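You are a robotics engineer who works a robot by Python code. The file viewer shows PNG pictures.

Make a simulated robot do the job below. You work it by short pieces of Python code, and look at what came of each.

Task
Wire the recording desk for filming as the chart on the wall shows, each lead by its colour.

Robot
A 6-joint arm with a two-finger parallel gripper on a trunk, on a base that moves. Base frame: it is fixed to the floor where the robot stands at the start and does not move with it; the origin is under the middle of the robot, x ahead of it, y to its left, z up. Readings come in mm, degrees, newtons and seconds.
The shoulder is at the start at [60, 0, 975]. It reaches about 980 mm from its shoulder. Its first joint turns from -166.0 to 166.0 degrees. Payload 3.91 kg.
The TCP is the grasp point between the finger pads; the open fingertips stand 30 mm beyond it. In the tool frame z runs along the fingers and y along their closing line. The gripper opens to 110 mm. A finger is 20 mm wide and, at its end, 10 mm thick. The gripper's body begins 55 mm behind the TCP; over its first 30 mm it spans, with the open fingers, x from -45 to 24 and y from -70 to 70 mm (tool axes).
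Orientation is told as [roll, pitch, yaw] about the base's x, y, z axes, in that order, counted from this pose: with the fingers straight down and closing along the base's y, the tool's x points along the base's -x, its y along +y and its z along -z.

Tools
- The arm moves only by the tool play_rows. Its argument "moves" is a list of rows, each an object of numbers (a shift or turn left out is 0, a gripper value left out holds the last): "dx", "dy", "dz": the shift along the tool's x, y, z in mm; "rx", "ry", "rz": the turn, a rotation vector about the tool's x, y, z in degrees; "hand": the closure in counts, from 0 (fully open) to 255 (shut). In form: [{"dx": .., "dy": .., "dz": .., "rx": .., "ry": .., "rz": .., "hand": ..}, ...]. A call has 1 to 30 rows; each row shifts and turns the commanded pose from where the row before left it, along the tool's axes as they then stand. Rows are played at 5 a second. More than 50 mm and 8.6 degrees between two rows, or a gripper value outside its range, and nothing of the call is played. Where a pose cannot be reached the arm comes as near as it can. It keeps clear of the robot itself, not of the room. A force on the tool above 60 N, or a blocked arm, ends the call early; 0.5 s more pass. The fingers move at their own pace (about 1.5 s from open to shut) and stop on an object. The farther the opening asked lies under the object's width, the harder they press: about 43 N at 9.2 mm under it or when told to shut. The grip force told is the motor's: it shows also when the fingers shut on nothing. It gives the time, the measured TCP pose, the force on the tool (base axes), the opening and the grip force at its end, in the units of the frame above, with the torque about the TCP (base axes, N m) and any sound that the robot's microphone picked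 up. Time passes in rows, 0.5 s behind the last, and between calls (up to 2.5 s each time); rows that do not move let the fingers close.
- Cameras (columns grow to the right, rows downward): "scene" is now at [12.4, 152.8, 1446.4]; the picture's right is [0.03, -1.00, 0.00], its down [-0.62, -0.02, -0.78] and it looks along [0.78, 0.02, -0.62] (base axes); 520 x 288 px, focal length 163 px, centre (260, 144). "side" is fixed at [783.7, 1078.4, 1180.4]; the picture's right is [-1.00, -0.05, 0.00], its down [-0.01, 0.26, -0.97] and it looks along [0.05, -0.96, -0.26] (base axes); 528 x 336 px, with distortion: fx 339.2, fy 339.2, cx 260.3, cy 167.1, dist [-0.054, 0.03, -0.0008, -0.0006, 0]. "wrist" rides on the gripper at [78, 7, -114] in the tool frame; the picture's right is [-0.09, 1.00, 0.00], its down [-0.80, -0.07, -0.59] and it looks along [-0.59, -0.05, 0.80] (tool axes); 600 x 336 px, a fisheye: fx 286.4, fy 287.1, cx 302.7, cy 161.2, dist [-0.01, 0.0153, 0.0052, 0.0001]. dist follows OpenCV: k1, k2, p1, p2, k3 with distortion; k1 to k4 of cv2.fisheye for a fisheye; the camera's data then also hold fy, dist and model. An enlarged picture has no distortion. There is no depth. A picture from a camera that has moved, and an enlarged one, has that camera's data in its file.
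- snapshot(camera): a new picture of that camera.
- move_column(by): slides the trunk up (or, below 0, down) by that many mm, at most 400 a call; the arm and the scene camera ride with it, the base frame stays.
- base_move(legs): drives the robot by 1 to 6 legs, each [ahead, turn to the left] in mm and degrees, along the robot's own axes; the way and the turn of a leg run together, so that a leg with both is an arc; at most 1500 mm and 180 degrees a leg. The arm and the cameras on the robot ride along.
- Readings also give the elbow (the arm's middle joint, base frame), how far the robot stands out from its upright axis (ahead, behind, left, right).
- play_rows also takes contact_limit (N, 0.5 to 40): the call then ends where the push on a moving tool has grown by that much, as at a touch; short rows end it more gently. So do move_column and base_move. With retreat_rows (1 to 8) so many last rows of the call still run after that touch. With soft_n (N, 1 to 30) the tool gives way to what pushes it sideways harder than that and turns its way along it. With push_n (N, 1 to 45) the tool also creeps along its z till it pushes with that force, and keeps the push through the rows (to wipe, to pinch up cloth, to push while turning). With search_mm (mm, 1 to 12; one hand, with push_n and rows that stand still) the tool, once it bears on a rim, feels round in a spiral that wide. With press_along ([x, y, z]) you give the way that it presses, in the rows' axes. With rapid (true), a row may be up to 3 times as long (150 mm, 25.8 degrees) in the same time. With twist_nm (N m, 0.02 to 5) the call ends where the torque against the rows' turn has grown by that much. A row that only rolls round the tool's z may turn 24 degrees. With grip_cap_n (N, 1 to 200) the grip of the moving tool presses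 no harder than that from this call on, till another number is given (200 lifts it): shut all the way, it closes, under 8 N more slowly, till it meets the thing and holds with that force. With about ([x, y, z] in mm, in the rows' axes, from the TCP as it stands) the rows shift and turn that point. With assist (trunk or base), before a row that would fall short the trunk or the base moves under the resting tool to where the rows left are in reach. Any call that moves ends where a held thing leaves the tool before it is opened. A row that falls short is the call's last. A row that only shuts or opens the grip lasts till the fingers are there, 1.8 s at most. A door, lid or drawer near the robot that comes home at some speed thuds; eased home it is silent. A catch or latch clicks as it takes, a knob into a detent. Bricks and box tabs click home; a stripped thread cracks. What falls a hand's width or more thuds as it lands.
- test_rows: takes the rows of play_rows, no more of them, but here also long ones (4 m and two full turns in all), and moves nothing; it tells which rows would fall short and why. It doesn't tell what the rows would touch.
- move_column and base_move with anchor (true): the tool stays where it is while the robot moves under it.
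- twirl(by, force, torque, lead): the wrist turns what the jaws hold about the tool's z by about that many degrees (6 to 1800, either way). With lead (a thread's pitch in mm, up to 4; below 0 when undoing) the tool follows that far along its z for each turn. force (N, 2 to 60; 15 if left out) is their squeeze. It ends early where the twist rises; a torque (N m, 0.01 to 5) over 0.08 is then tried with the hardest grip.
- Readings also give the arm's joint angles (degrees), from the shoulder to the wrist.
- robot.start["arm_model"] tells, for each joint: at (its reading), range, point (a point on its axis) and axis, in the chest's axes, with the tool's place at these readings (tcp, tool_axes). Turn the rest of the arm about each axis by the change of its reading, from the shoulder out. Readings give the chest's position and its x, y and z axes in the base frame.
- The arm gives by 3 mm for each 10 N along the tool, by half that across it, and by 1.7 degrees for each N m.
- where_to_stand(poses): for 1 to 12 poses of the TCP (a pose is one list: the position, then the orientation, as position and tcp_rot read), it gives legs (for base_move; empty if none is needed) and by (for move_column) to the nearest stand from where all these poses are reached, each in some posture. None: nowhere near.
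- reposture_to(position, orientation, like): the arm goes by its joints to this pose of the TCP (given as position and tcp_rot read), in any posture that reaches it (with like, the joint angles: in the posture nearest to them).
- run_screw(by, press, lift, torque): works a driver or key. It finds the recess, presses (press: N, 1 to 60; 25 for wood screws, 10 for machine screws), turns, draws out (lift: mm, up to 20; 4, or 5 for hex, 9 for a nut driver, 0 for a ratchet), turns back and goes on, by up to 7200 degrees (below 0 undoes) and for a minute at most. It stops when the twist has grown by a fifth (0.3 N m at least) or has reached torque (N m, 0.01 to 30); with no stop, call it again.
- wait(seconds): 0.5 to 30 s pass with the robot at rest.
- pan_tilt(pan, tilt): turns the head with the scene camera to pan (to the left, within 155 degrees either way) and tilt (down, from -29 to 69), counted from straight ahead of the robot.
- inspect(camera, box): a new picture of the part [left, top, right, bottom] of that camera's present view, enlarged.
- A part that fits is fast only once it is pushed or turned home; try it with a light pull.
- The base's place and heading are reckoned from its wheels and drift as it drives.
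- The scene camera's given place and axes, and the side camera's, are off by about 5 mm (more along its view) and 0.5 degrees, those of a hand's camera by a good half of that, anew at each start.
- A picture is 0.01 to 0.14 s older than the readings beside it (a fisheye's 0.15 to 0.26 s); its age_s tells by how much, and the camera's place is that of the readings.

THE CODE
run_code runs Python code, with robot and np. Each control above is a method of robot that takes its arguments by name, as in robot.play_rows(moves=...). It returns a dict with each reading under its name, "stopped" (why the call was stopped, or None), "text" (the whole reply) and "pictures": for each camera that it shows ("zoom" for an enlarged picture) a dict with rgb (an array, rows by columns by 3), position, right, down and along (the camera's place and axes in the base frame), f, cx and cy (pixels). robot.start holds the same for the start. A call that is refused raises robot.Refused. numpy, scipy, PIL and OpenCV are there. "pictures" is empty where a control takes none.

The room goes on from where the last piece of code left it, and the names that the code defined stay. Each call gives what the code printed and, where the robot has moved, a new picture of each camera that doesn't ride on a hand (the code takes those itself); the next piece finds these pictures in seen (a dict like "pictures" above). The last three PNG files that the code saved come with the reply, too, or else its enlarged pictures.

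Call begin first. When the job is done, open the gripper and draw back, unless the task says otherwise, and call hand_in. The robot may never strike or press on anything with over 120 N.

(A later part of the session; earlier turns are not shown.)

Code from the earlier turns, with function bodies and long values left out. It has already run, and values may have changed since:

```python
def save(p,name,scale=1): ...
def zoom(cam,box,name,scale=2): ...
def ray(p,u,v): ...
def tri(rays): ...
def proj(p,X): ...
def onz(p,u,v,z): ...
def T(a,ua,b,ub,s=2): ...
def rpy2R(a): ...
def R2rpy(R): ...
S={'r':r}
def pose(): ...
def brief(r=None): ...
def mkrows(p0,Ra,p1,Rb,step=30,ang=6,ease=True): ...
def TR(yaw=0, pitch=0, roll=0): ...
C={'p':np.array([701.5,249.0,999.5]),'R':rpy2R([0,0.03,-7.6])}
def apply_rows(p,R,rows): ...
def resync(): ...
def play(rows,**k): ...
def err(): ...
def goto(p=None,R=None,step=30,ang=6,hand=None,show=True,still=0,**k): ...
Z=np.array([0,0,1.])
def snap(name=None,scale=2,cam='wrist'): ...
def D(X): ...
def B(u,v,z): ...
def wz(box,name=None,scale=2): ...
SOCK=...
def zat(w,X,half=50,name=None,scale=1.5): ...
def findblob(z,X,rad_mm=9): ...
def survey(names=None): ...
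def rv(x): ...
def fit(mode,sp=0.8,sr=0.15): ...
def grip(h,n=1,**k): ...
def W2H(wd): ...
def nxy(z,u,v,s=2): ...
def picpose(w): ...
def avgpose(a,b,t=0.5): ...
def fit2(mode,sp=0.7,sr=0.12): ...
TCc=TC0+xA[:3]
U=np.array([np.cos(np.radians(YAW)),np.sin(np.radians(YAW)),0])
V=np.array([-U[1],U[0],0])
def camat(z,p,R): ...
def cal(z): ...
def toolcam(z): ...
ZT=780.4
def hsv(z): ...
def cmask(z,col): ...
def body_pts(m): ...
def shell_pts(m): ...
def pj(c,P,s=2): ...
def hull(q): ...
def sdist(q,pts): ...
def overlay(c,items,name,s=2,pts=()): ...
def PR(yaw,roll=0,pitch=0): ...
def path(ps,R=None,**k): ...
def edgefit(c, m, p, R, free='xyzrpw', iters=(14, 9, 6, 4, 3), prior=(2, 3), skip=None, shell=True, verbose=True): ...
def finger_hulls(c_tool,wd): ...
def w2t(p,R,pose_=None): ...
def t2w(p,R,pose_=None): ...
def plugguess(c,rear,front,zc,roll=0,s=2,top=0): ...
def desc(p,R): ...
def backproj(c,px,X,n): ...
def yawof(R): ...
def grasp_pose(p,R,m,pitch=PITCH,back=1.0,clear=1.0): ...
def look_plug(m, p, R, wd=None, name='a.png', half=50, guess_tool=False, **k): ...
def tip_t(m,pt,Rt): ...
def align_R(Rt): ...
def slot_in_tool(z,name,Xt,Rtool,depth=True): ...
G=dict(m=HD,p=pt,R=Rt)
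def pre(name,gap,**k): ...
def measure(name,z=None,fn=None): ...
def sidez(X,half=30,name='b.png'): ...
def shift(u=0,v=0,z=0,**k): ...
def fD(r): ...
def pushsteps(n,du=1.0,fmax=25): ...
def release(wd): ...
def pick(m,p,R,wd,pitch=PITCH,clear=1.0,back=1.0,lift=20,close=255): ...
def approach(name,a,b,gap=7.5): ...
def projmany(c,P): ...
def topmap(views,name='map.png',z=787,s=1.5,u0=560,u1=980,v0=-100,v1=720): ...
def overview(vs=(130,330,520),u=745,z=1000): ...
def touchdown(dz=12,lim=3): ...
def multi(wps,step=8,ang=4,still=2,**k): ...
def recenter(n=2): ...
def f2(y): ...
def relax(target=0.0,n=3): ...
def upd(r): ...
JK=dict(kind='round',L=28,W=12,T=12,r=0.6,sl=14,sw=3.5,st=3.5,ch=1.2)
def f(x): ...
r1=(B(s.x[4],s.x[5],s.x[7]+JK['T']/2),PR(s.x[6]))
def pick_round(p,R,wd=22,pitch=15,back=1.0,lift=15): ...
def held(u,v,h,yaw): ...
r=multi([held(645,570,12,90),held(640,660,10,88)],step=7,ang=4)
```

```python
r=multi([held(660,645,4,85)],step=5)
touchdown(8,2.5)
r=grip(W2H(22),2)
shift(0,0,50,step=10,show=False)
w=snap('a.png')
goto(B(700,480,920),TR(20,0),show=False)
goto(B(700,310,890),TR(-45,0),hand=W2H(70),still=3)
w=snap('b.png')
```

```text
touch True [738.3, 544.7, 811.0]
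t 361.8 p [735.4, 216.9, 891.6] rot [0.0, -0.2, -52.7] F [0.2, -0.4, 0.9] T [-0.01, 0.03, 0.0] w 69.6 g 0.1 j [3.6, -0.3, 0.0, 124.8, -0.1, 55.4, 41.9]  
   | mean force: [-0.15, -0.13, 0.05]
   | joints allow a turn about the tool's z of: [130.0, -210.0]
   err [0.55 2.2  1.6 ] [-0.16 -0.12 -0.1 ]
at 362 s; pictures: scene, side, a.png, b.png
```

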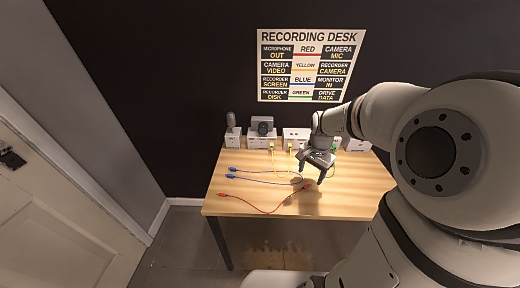

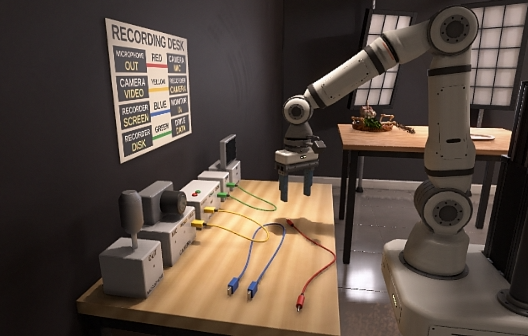

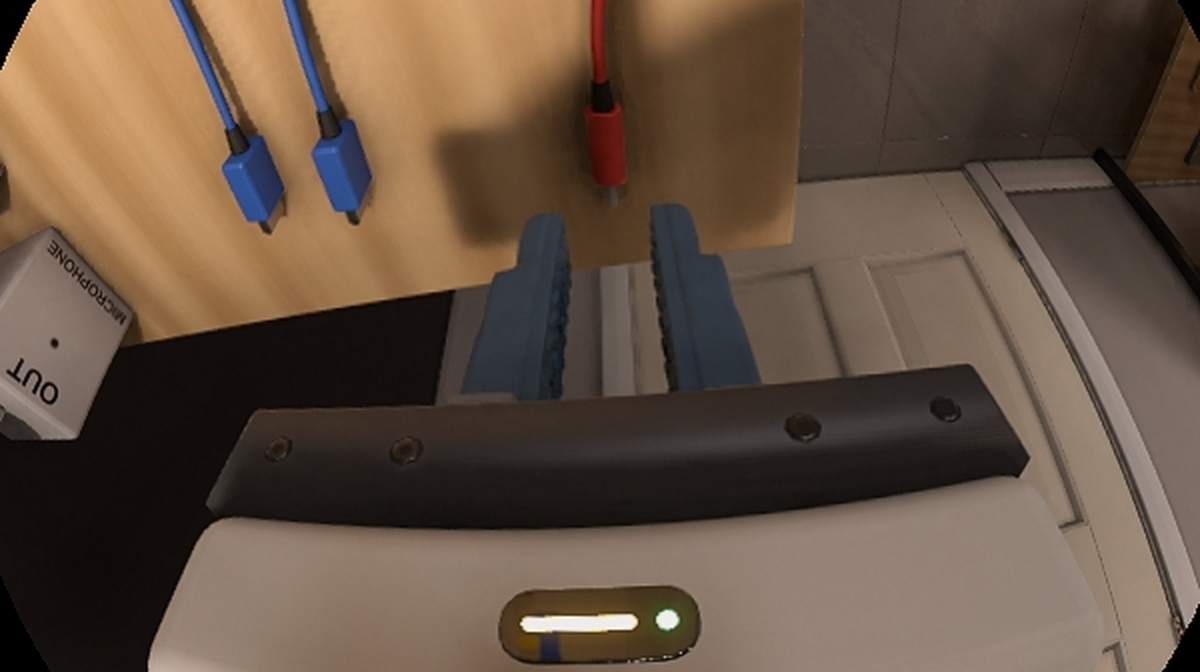

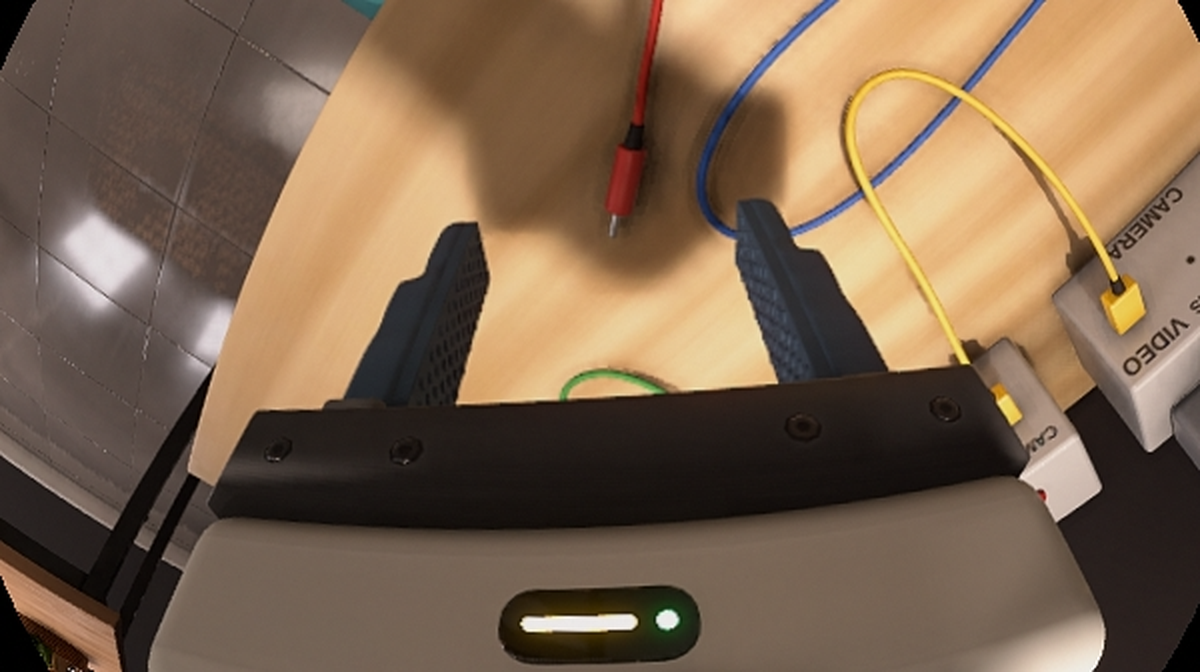

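```python
c=cal(w); p,R=plugguess(c,(631,150),(619,214),ZT+6); print(desc(p,R))
gp,gR=grasp_pose(p,R,JK,15)
goto(gp+Z*40,gR,hand=W2H(24),show=True)
pick_round(p,R,24)
r=multi([held(730,330,55,-35),held(760,430,85,10),held(745,550,65,55),held(712,625,25,75)],step=8,ang=4); brief(r)
zs=zoom('side',[200,170,360,330],'c.png')
zc=zoom('scene',[200,150,340,225],'b.png')
```

```text
uvz [714.21 304.41 786.4 ] yaw,pitch,roll [-59.05   0.     0.  ]
t 363.1 p [746.2, 217.3, 854.8] rot [0.0, -15.3, -66.7] F [0.2, -0.5, -0.8] T [-0.02, -0.01, 0.01] w 23.9 g 0.1 j [-4.5, 1.4, 0.0, 130.9, -20.5, 42.7, 78.4]  
   | joints allow a turn about the tool's z of: [90.0, -250.0]
   err [1.46 2.03 1.93] [-0.28 -0.12 -0.05]
  fit dx [-3.08  4.56  0.    0.    0.   -1.98] n [162, 27] med 0.51
uvz [710.56 308.52 786.4 ] yaw,pitch,roll [-61.03   0.     0.  ]
touch True [742.7, 220.8, 811.6]
t 369.2 p [742.6, 220.9, 811.6] rot [0.0, -15.3, -68.8] F [-0.4, 0.6, 1.0] T [0.0, 0.02, -0.01] w 10.3 g 42.8 j [-5.4, 5.9, 0.0, 134.3, -24.3, 36.1, 85.9]  
   | mean force: [-0.48, 0.12, 0.54]
   | joints allow a turn about the tool's z of: [80.0, -250.0]
  fit dx [ 1.72 -4.58  0.    0.    0.    0.  ] n [37, 27] med 0.37
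on desk [-6.57 -0.07 28.03]
  fit dx [-0.16  0.14 -0.42  0.    2.5  -0.64] n [36, 25] med 0.23
free fit [-6.73  0.07 27.61] uvz [713.01 304.24 801.67] yaw,pitch,roll [-61.67   2.5   -0.01]
t 381.2 p [785.0, 514.7, 836.3] rot [-0.3, -15.0, 67.3] F [-0.5, -0.1, 0.7] T [-0.01, 0.02, -0.01] w 10.3 g 43.3 j [-32.5, 13.1, 0.0, 119.4, 16.3, 37.1, -54.2]  
   | mean force: [0.32, -0.09, 0.0]
   | joints allow a turn about the tool's z of: [220.0, -110.0]
at 381 s; pictures: scene, side, a.png, c.png, b.png
```

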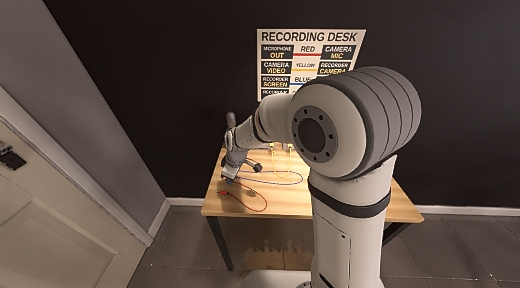

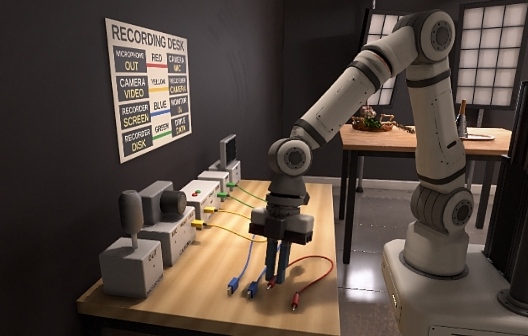

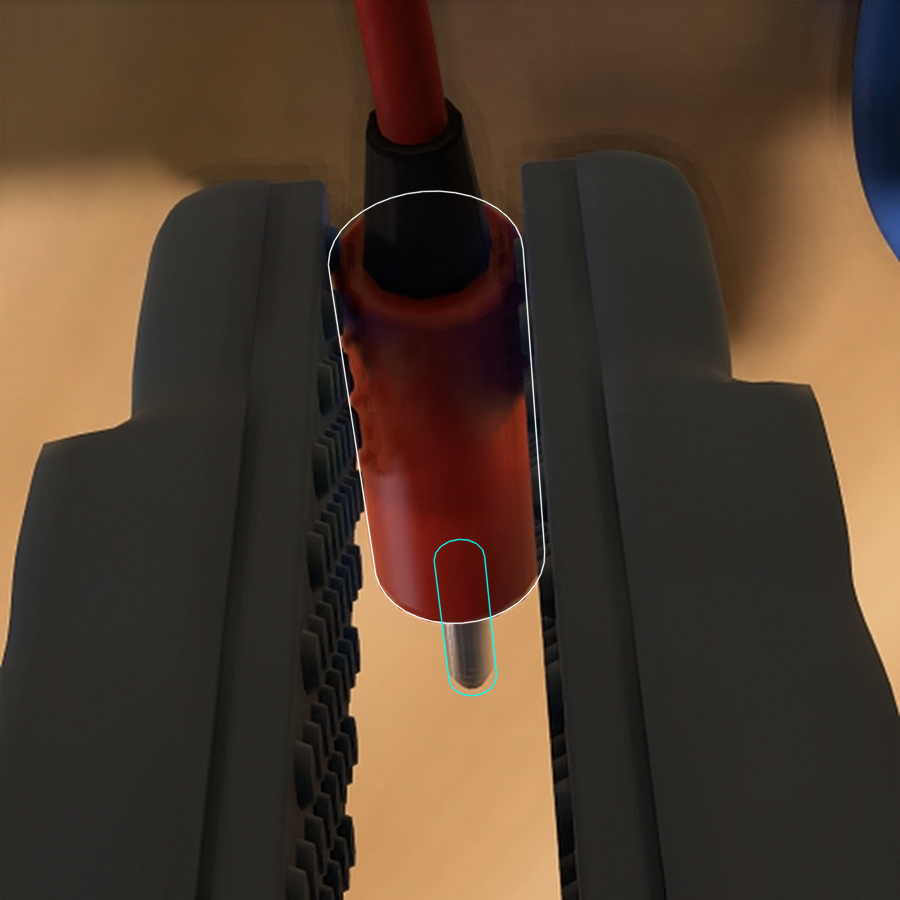

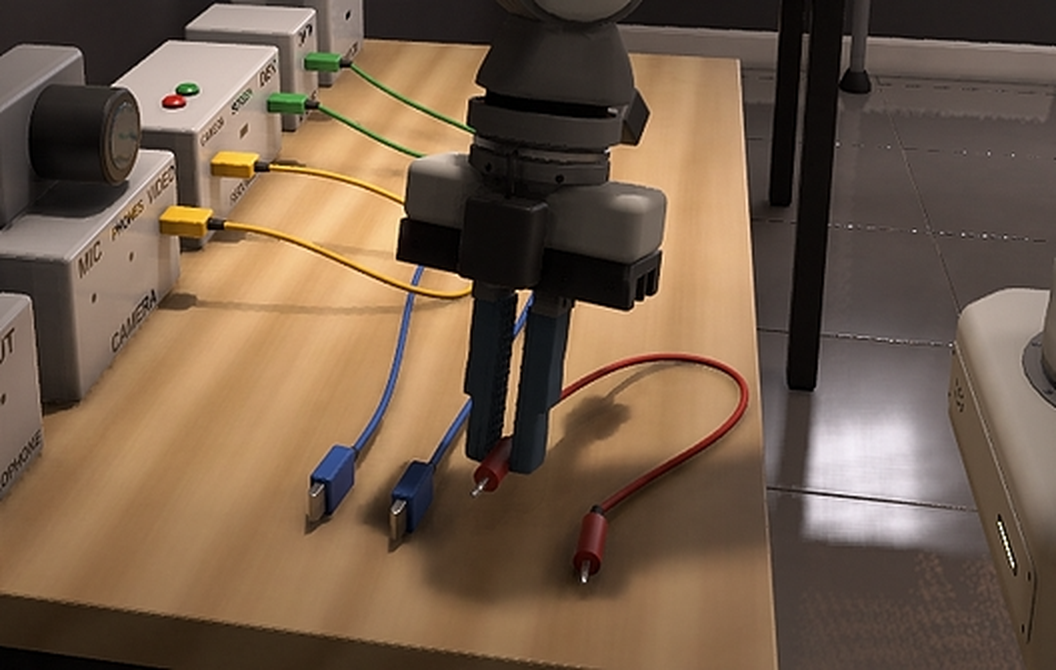

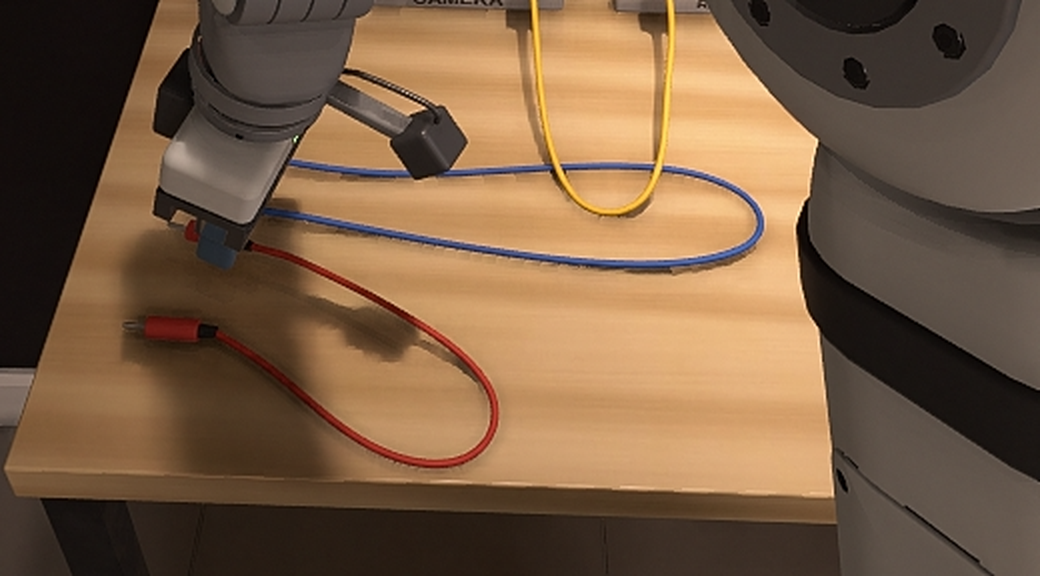

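```python
r=multi([held(705,635,5,72)],step=5)
touchdown(9,2.5)
r=grip(W2H(20),2)
shift(0,0,60,step=10,show=False)
goto(B(730,480,920),TR(30,0),show=False)
goto(B(752,340,880),TR(0,0),hand=W2H(2),still=4)
w=snap('a.png'); topmap([cal(w)],'b.png',z=783,u0=620,u1=880,v0=150,v1=560,s=2.5)
```

```text
touch True [779.0, 525.3, 811.3]
t 391.3 p [791.0, 238.7, 881.9] rot [-0.3, -0.1, -7.9] F [0.7, -0.3, -0.4] T [0.0, -0.01, -0.02] w 3.1 g 0.1 j [-1.2, 7.5, 0.0, 117.5, -0.4, 54.9, 2.0]  
   | mean force: [-0.03, -0.22, -0.11]
   | joints allow a turn about the tool's z of: [170.0, -170.0]
   err [0.64 1.14 1.9 ] [-0.31 -0.06 -0.3 ]
at 391 s; pictures: scene, side, a.png, b.png
```

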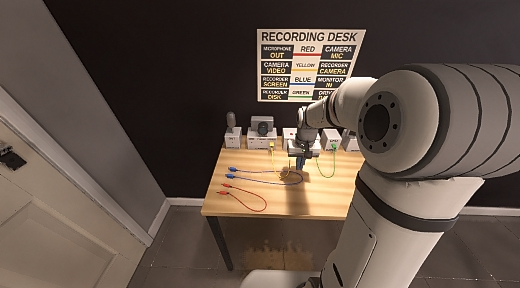

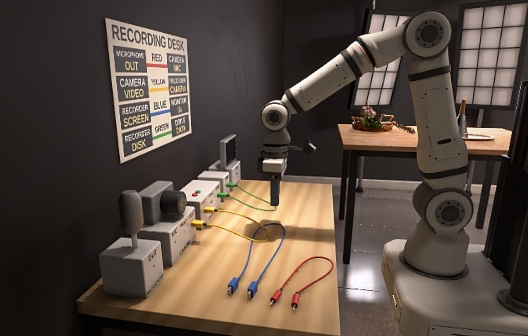

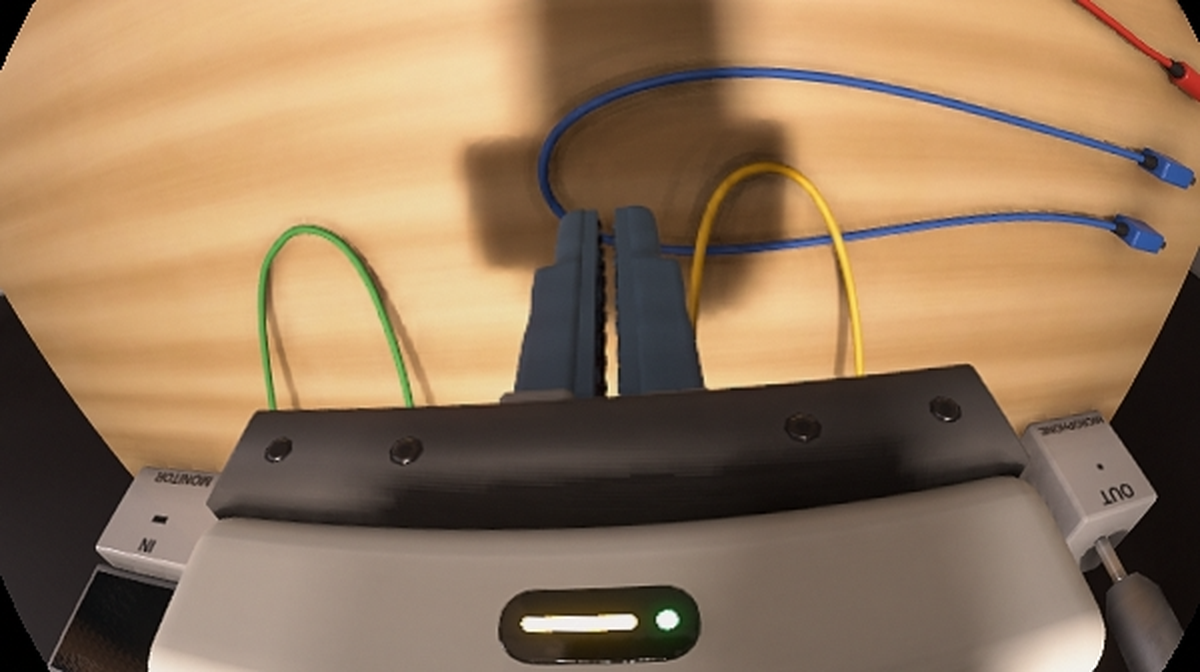

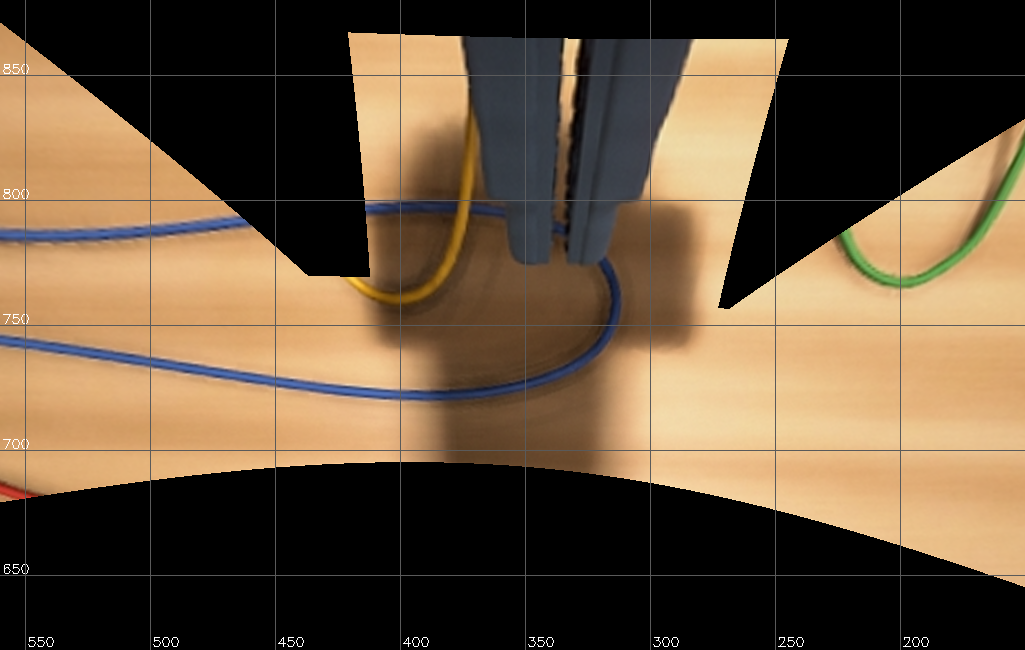

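```python
goto(B(758,343,860),TR(70,0),hand=W2H(2),show=False)
goto(B(758,343,ZT+30+6),step=8,show=False)
touchdown(10,2.5); shift(0,0,0.6,show=False); zc_=C['p'][2]
r=multi([(B(735,315,zc_),None),(B(700,262,zc_),None)],step=5,contact_limit=8); brief(r)
w=snap('a.png'); zs=zoom('side',[200,170,360,330],'c.png')
```

```text
touch True [798.0, 240.7, 809.5]
t 403.4 p [728.6, 167.2, 810.5] rot [-0.3, -0.3, 62.2] F [-0.5, 0.9, 0.4] T [0.02, 0.04, -0.03] w 2.1 g 0.1 j [11.1, 8.0, 0.0, 130.1, 0.3, 41.5, -80.9]  
   | mean force: [0.01, 0.36, 0.24]
   | joints allow a turn about the tool's z of: [250.0, -90.0]
at 403 s; pictures: scene, side, a.png, c.png
```

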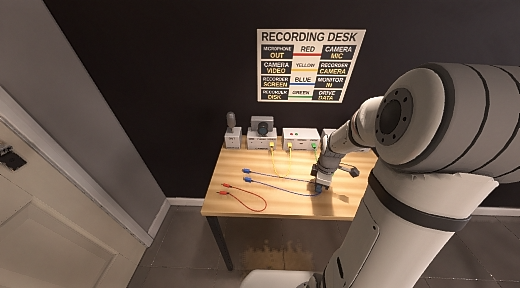

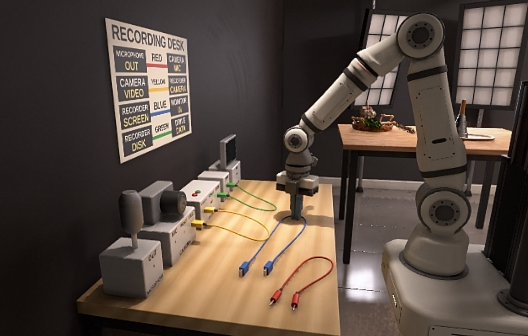

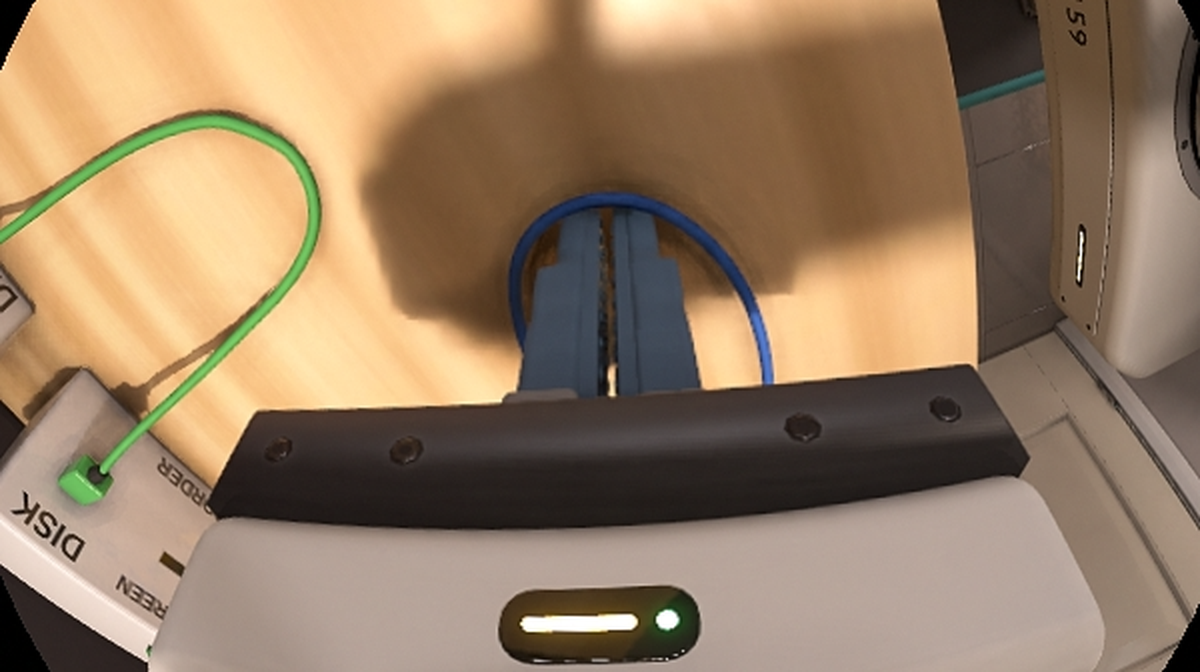

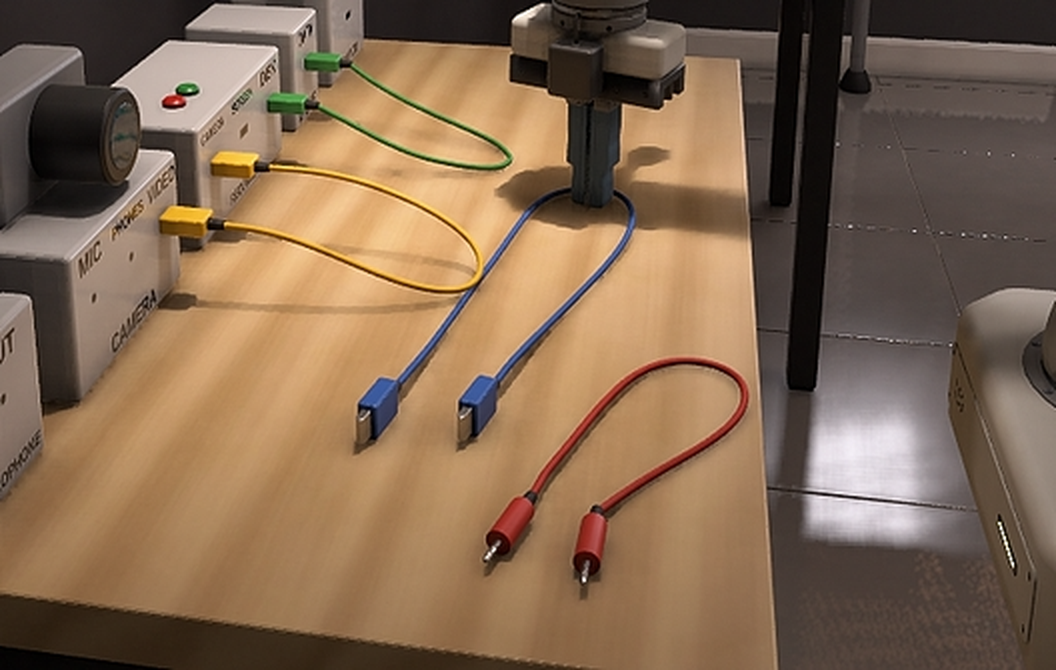

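```python
r=multi([(B(668,200,zc_),TR(78,0)),(B(660,85,zc_),TR(84,0))],step=5,contact_limit=8); brief(r)
shift(2,8,1,step=4,show=False); shift(0,0,70,step=12,show=False)
views=overview(u=705)
```

```text
t 412.2 p [664.6, -2.9, 809.2] rot [-0.2, 0.0, 76.0] F [0.8, 0.7, 1.0] T [0.03, 0.04, -0.02] w 2.1 g 0.9 j [37.9, 12.5, 0.0, 124.0, 0.2, 43.4, -121.3]  
   | mean force: [-0.26, 0.76, 0.82]
   | joints allow a turn about the tool's z of: [290.0, -50.0]
at 424 s; pictures: scene, side, map.png
```

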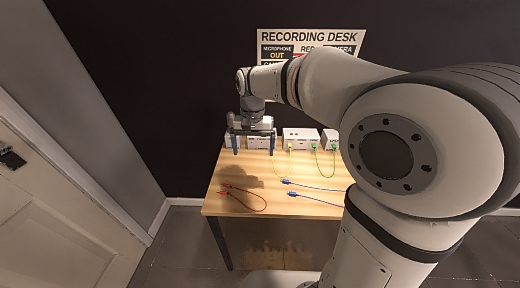

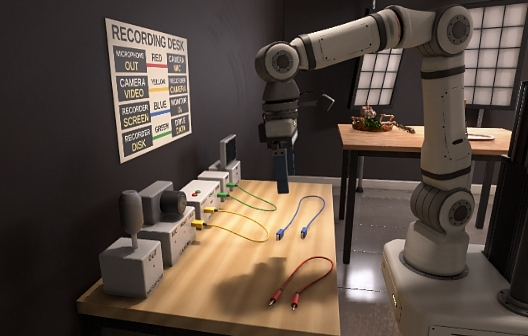

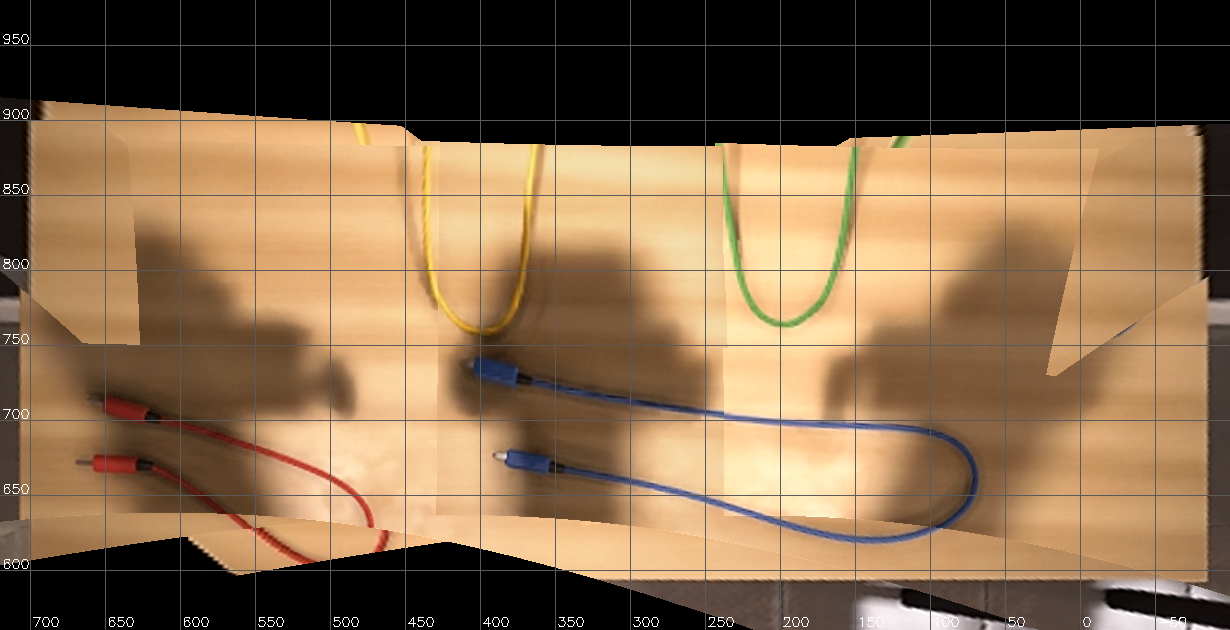

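```python
p,R=B(706,637,ZT+6),PR(77)
gp,gR=grasp_pose(p,R,JK,15)
goto(gp+Z*90,gR,hand=W2H(22),still=2)
goto(gp+Z*40,gR,still=3); recenter(2)
goto(gp+Z*22,gR,still=3)
w=snap(); z=zat(toolcam(w),w2t(p,R)[0],50); c=cal(z)
p2,R2=edgefit(c,JK,p,R,free='xyw',skip=finger_hulls(toolcam(z),S['r']['width']),iters=(24,14,9,6,4,3),prior=(4,6)); print(desc(p2,R2))
overlay(c,[(JK,p2,R2)],'a.png',1.5)
p3,R3=edgefit(c,JK,p2,R2,free='xyzpw',skip=finger_hulls(toolcam(z),S['r']['width'])); print(desc(p3,R3))
zs=sidez(p,30)
```

```text
t 427.8 p [782.2, 530.4, 901.7] rot [-0.2, -14.7, 69.6] F [-0.1, -0.4, 0.6] T [-0.02, 0.02, 0.01] w 21.9 g 0.1 j [-34.5, 8.8, 0.0, 113.3, 13.1, 47.5, -50.4]  
   | mean force: [0.31, 0.55, 0.1]
   | joints allow a turn about the tool's z of: [220.0, -120.0]
   err [ 1.22  0.52 -1.17] [-0.35 -0.08  0.15]
t 428.9 p [783.5, 529.3, 852.8] rot [-0.2, -14.7, 69.5] F [-0.3, 0.1, 0.2] T [-0.01, 0.01, -0.01] w 21.9 g 0.1 j [-34.3, 12.4, 0.0, 117.1, 15.0, 40.4, -53.1]  
   | mean force: [0.23, 0.19, -0.22]
   | joints allow a turn about the tool's z of: [220.0, -120.0]
   err [ 2.52 -0.58 -0.07] [-0.35 -0.08  0.05]
recentred by [ 1.87 -0.03 -0.62]
t 429.8 p [780.6, 528.9, 835.7] rot [-0.2, -14.7, 69.5] F [0.6, -0.5, -1.2] T [0.0, 0.0, 0.0] w 21.9 g 0.0 j [-34.5, 13.6, 0.0, 118.7, 15.9, 37.6, -54.1]  
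   | mean force: [0.08, 0.02, -0.3]
   | joints allow a turn about the tool's z of: [220.0, -110.0]
   err [-0.38 -0.98  0.83] [-0.35 -0.08  0.05]
  fit dx [ 1.23 -0.64  0.    0.    0.   -3.32] n [150, 28] med 0.5
uvz [707.3  636.53 786.4 ] yaw,pitch,roll [73.68  0.    0.  ]
  fit dx [-0.7  -1.64  2.43  0.    3.65  0.1 ] n [149, 28] med 0.46
uvz [706.83 634.81 788.83] yaw,pitch,roll [73.78  3.65  0.  ]
at 430 s; pictures: scene, side, a.png, b.png
```

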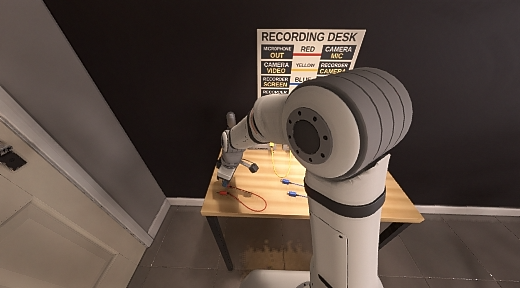

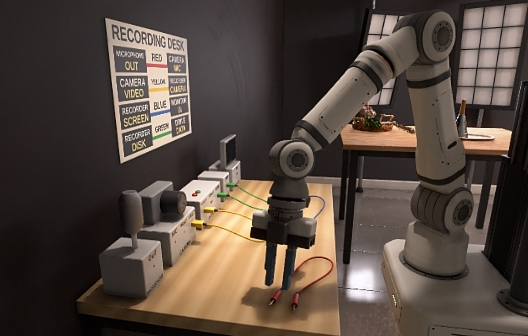

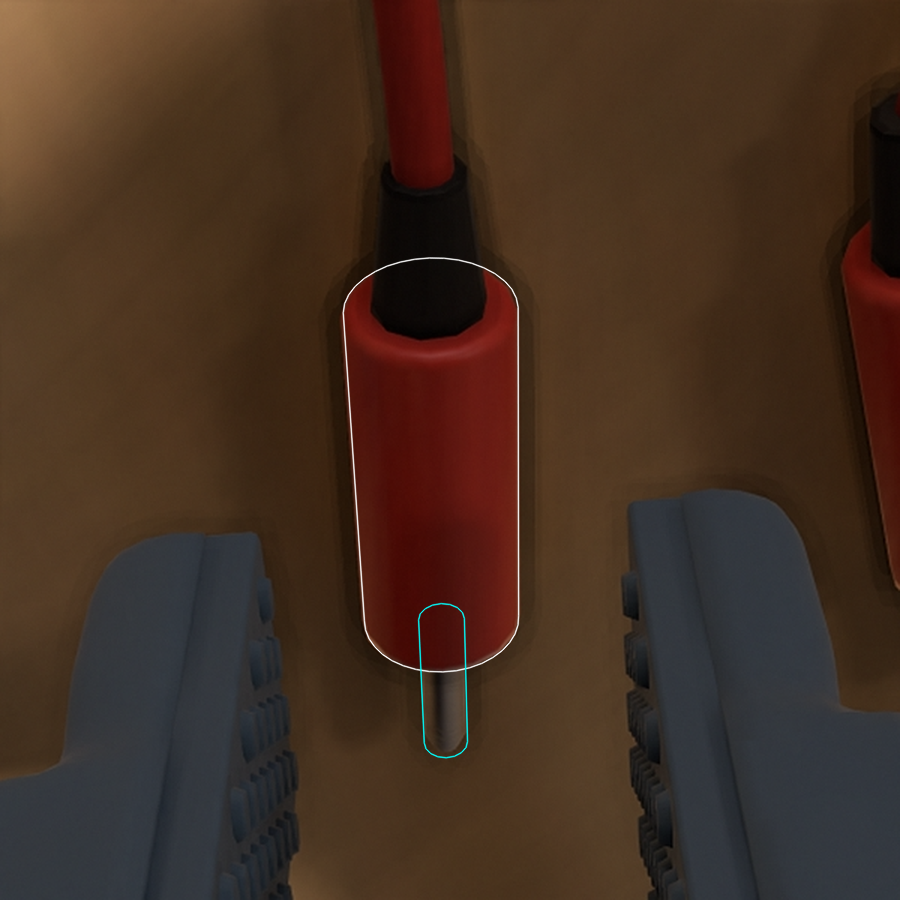

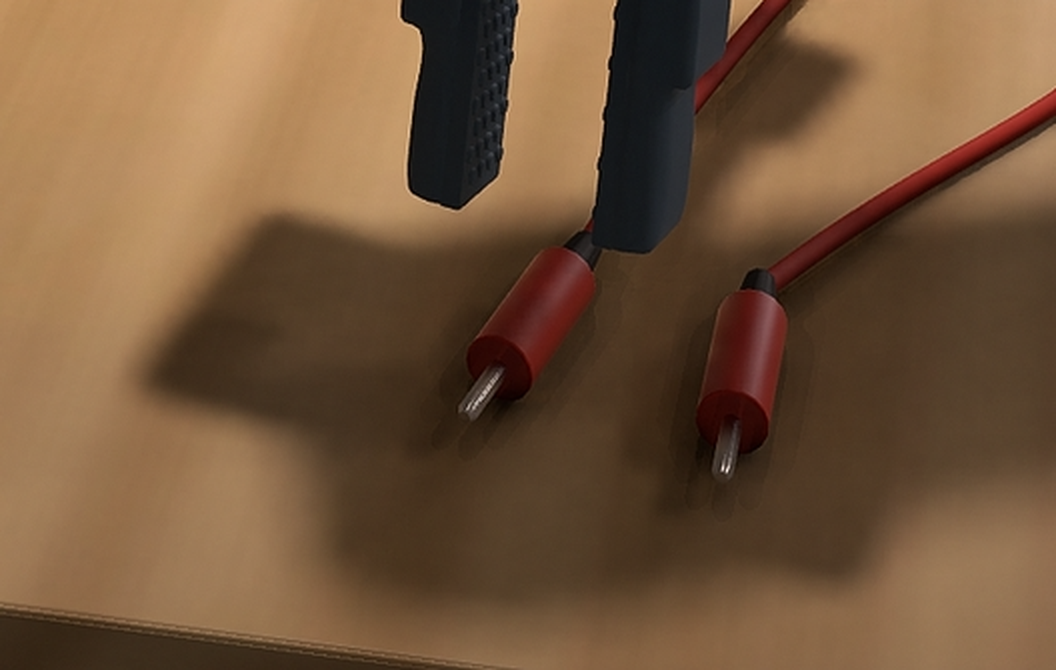

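```python
pick_round(p2,R2,22)
r=multi([held(760,610,40,50),held(830,565,46,15)],step=8,ang=4)
pre('MIC',30,step=8,ang=3,show=False); pre('MIC',12,step=5,still=4)
a,b=measure('MIC',fn='b.png')
zs=sidez(SOCK['MIC']-U*20,22,'c.png')
```

```text
fit dx [0.18 0.56 0.   0.   0.   0.28] n [156, 27] med 0.82
uvz [707.4 637.1 786.4] yaw,pitch,roll [73.96  0.    0.  ]
touch True [781.5, 528.4, 811.9]
t 434.9 p [781.4, 528.4, 811.9] rot [-0.2, -14.7, 66.1] F [-1.2, 0.8, 0.9] T [0.0, 0.01, -0.01] w 10.6 g 43.0 j [-34.8, 15.8, 0.0, 120.2, 16.4, 33.4, -51.5]  
   | mean force: [-0.39, 0.21, 0.84]
   | joints allow a turn about the tool's z of: [220.0, -120.0]
  fit dx [0.19 0.18 0.   0.   0.   0.  ] n [34, 26] med 0.48
on desk [-2.08 -0.1  26.82]
  fit dx [ 0.77 -0.03 -1.11  0.    1.05  0.11] n [33, 29] med 0.38
free fit [-1.31 -0.14 25.72] uvz [707.32 636.31 802.4 ] yaw,pitch,roll [74.06  1.05  0.  ]
t 444.0 p [956.7, 423.3, 856.0] rot [0.0, -15.3, -7.5] F [0.5, 1.1, -0.4] T [0.02, 0.0, -0.01] w 10.6 g 42.5 j [-22.9, 26.0, 0.0, 96.0, -8.6, 44.2, 28.7]  
   | mean force: [-0.03, 0.08, -0.17]
   | joints allow a turn about the tool's z of: [140.0, -200.0]
   err [ 0.4  -0.83  0.15] [-0.04 -0.3   0.1 ]
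MIC slot minus tip (u,v,z): by pose [11.94  1.87  0.23]  by size [12.05  1.87  0.15] size 4.63 4.45
at 444 s; pictures: scene, side, a.png, b.png, c.png
```

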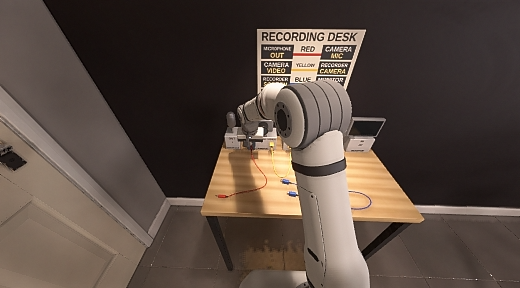

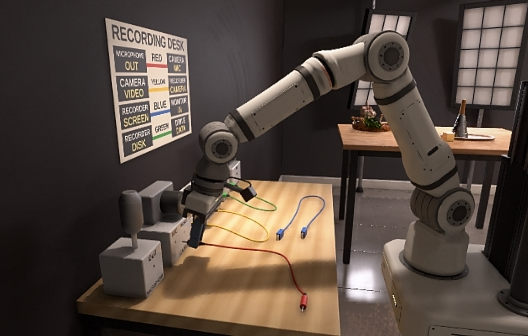

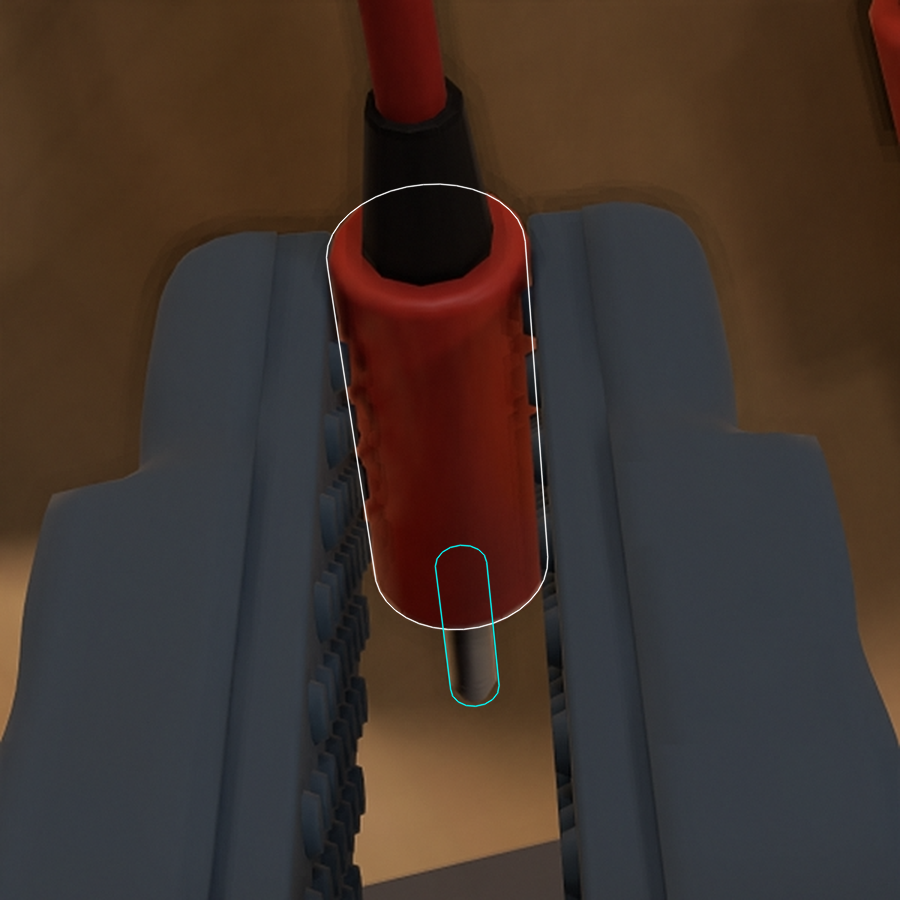

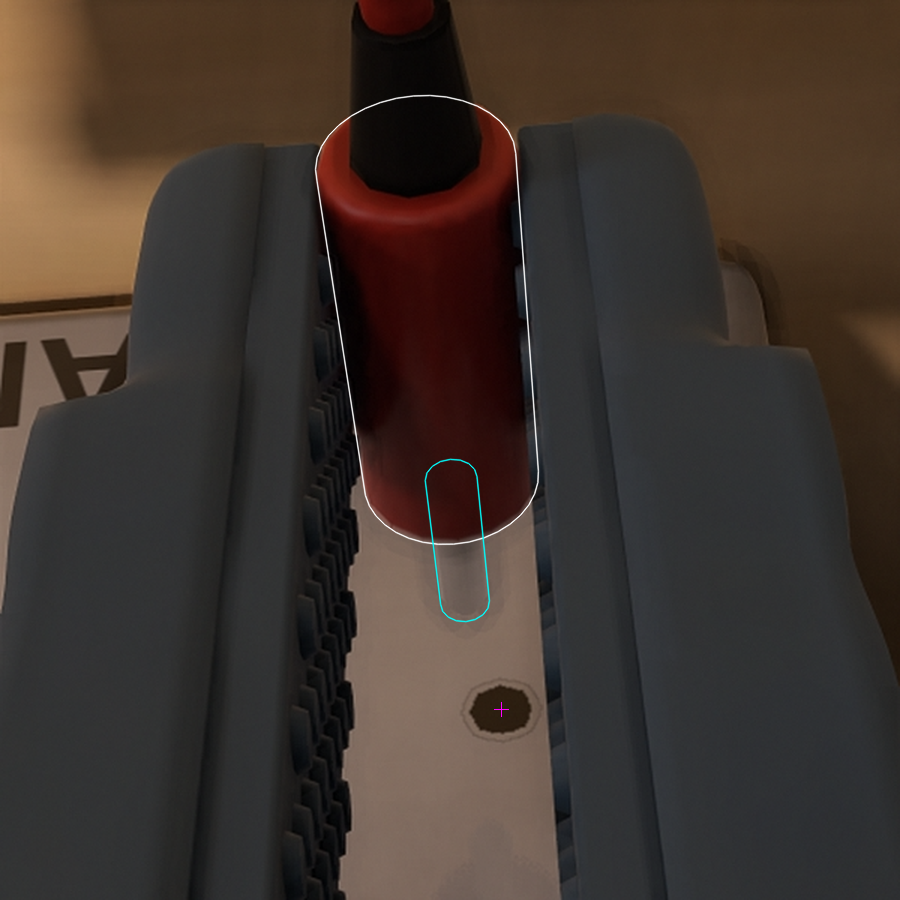

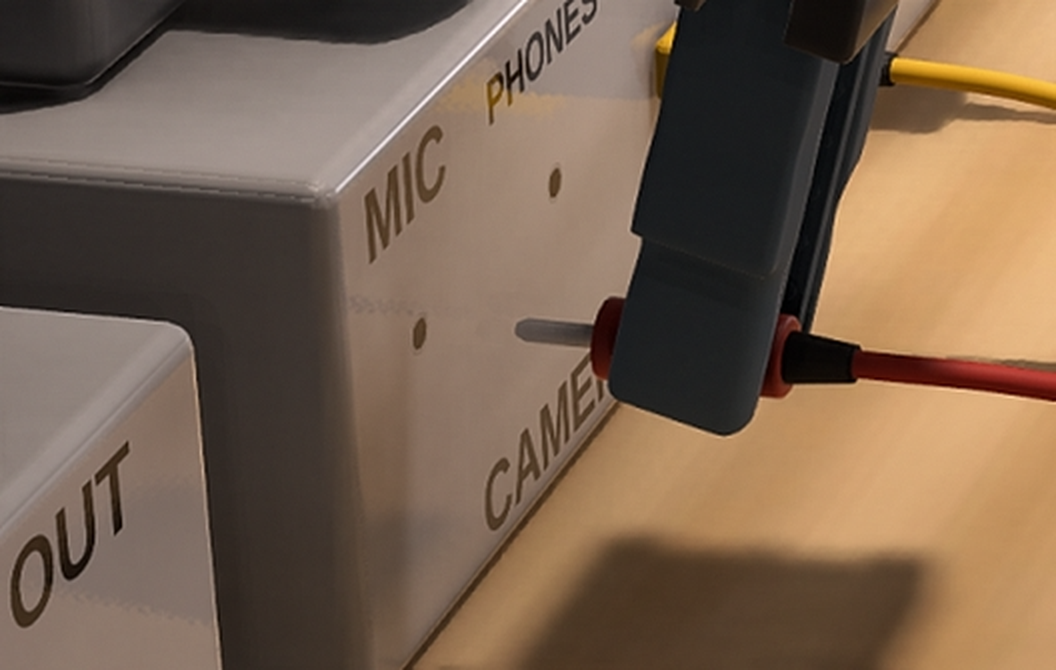

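```python
def siderel(zs,name,hole,pts,dv):
    c=dict(zs); o,d=ray(c,hole[0]/2,hole[1]/2); X=SOCK[name]; t=(X-o)@d; c['position']=o+(X-(o+t*d))
    out=[]
    for uv in pts:
        P=backproj(c,np.array([uv])/2,X-V*dv,V)[0]; out.append(D(X-P)); print('  hole minus point',D(X-P))
    return out
o=siderel(zs,'MIC',(419,333),[(516,329.5),(856,363.5)],1.87)
print('pitch (nose up +)',np.degrees(np.arctan2(o[1][2]-o[0][2],o[1][0]-o[0][0])))
```

```text
hole minus point [14.29  1.87 -0.98]
  hole minus point [66.21  1.87 -0.6 ]
pitch (nose up +) 0.41787047125865767
at 444 s; pictures: none, as the robot has not moved
```

```python
d=G['p']-TCc; d/=np.linalg.norm(d); G['p']=G['p']-d*1.6; JK['sl']=13.8
shift(7.5,1.87,-0.8,step=3,still=4,show=False)
a,b=measure('MIC',fn='b.png')
zs=sidez(SOCK['MIC']-U*20,22,'c.png')
```

```text
MIC slot minus tip (u,v,z): by pose [ 6.12 -0.12 -0.27]  by size [ 6.39 -0.13 -0.49] size 4.63 4.48
at 446 s; pictures: scene, side, b.png, c.png
```

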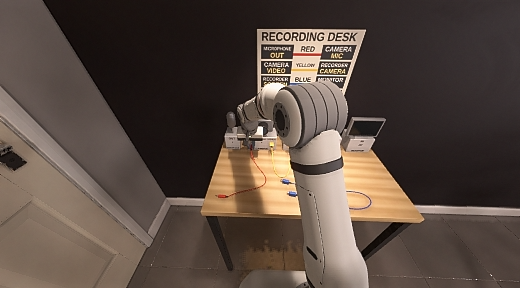

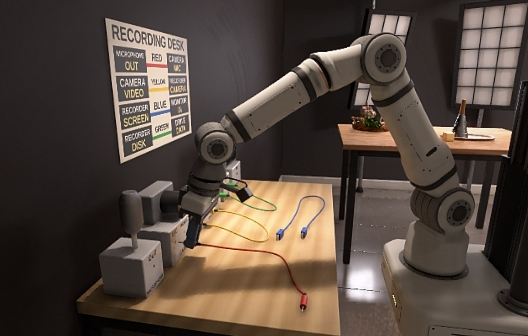

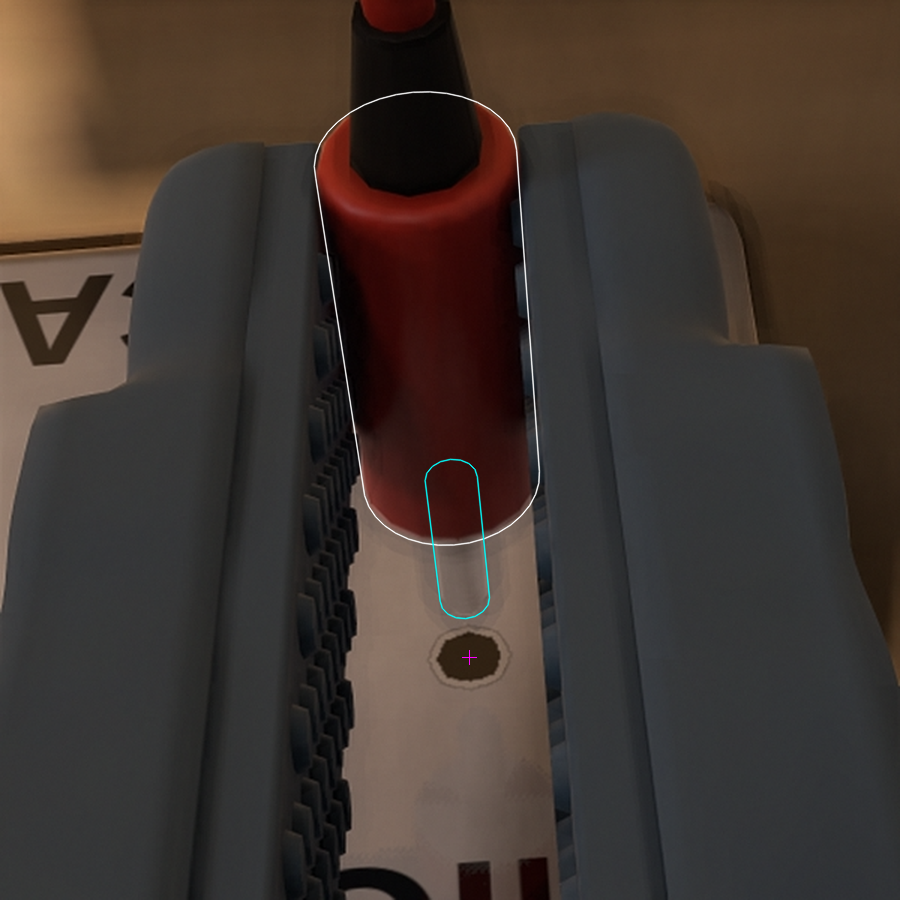

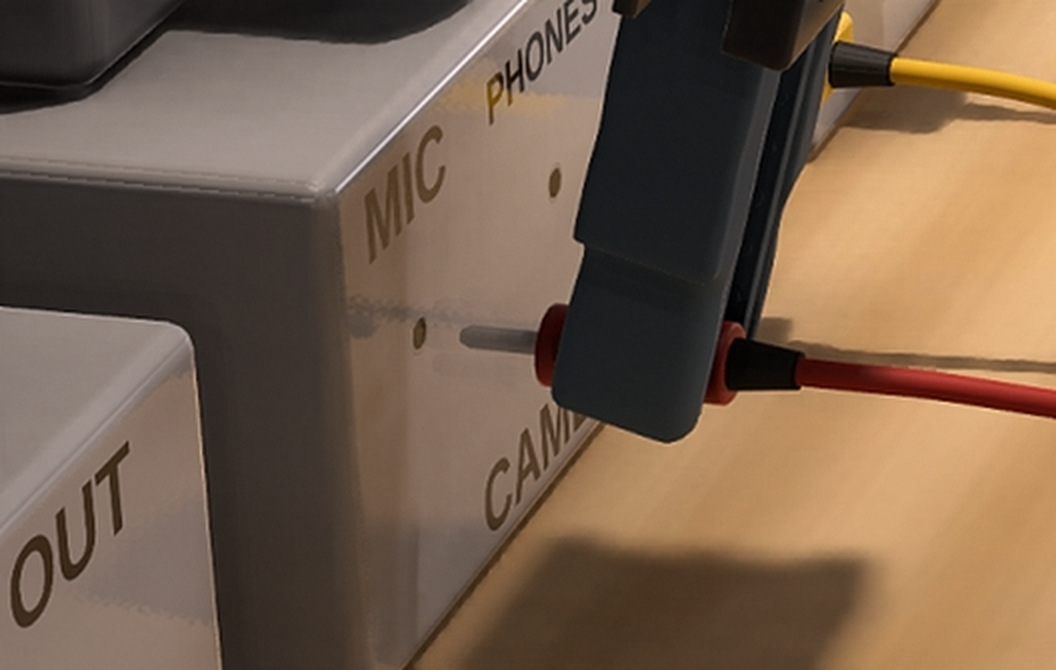

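```python
siderel(zs,'MIC',(419,333),[(461,337)],-0.12)
def feed(gap,extra=4):
    u0=D(C['p'])[0]; cp,cR=C['p'].copy(),C['R'].copy()
    r=shift(gap+extra,step=1.0,contact_limit=4,show=False)
    print('stopped',bool(r['stopped']),'depth in',D(C['p'])[0]-u0-gap)
    C['R']=cR; C['p']=cp+U*(D(C['p'])[0]-u0); return u0+gap
shift(0,-0.1,-0.2,show=False)
uf=feed(6.2)
r=pushsteps(4,1.5,11); print('depth',D(r['position'])[0]-uf)
zs=sidez(SOCK['MIC']-U*20,30,'c.png')
```

```text
hole minus point [ 6.58 -0.12 -0.06]
stopped False depth in 3.9999999999999316
0 cmd u 911.0 meas [908.65 546.88 854.5 ] F [-2.03 -0.76 -1.65] T [-0.03  0.13  0.01] [] 
1 cmd u 912.5 meas [910.48 548.33 855.1 ] F [-3.27 -0.79 -1.97] T [-0.04  0.17  0.01] [] 
2 cmd u 914.0 meas [912.53 547.3  854.8 ] F [-2.5  -0.6  -1.52] T [-0.03  0.14  0.02] [] 
3 cmd u 915.5 meas [913.73 548.16 856.  ] F [-4.38 -0.91 -1.32] T [-0.02  0.19 -0.03] [] 
depth 8.219888756301316
at 452 s; pictures: scene, side, c.png
```

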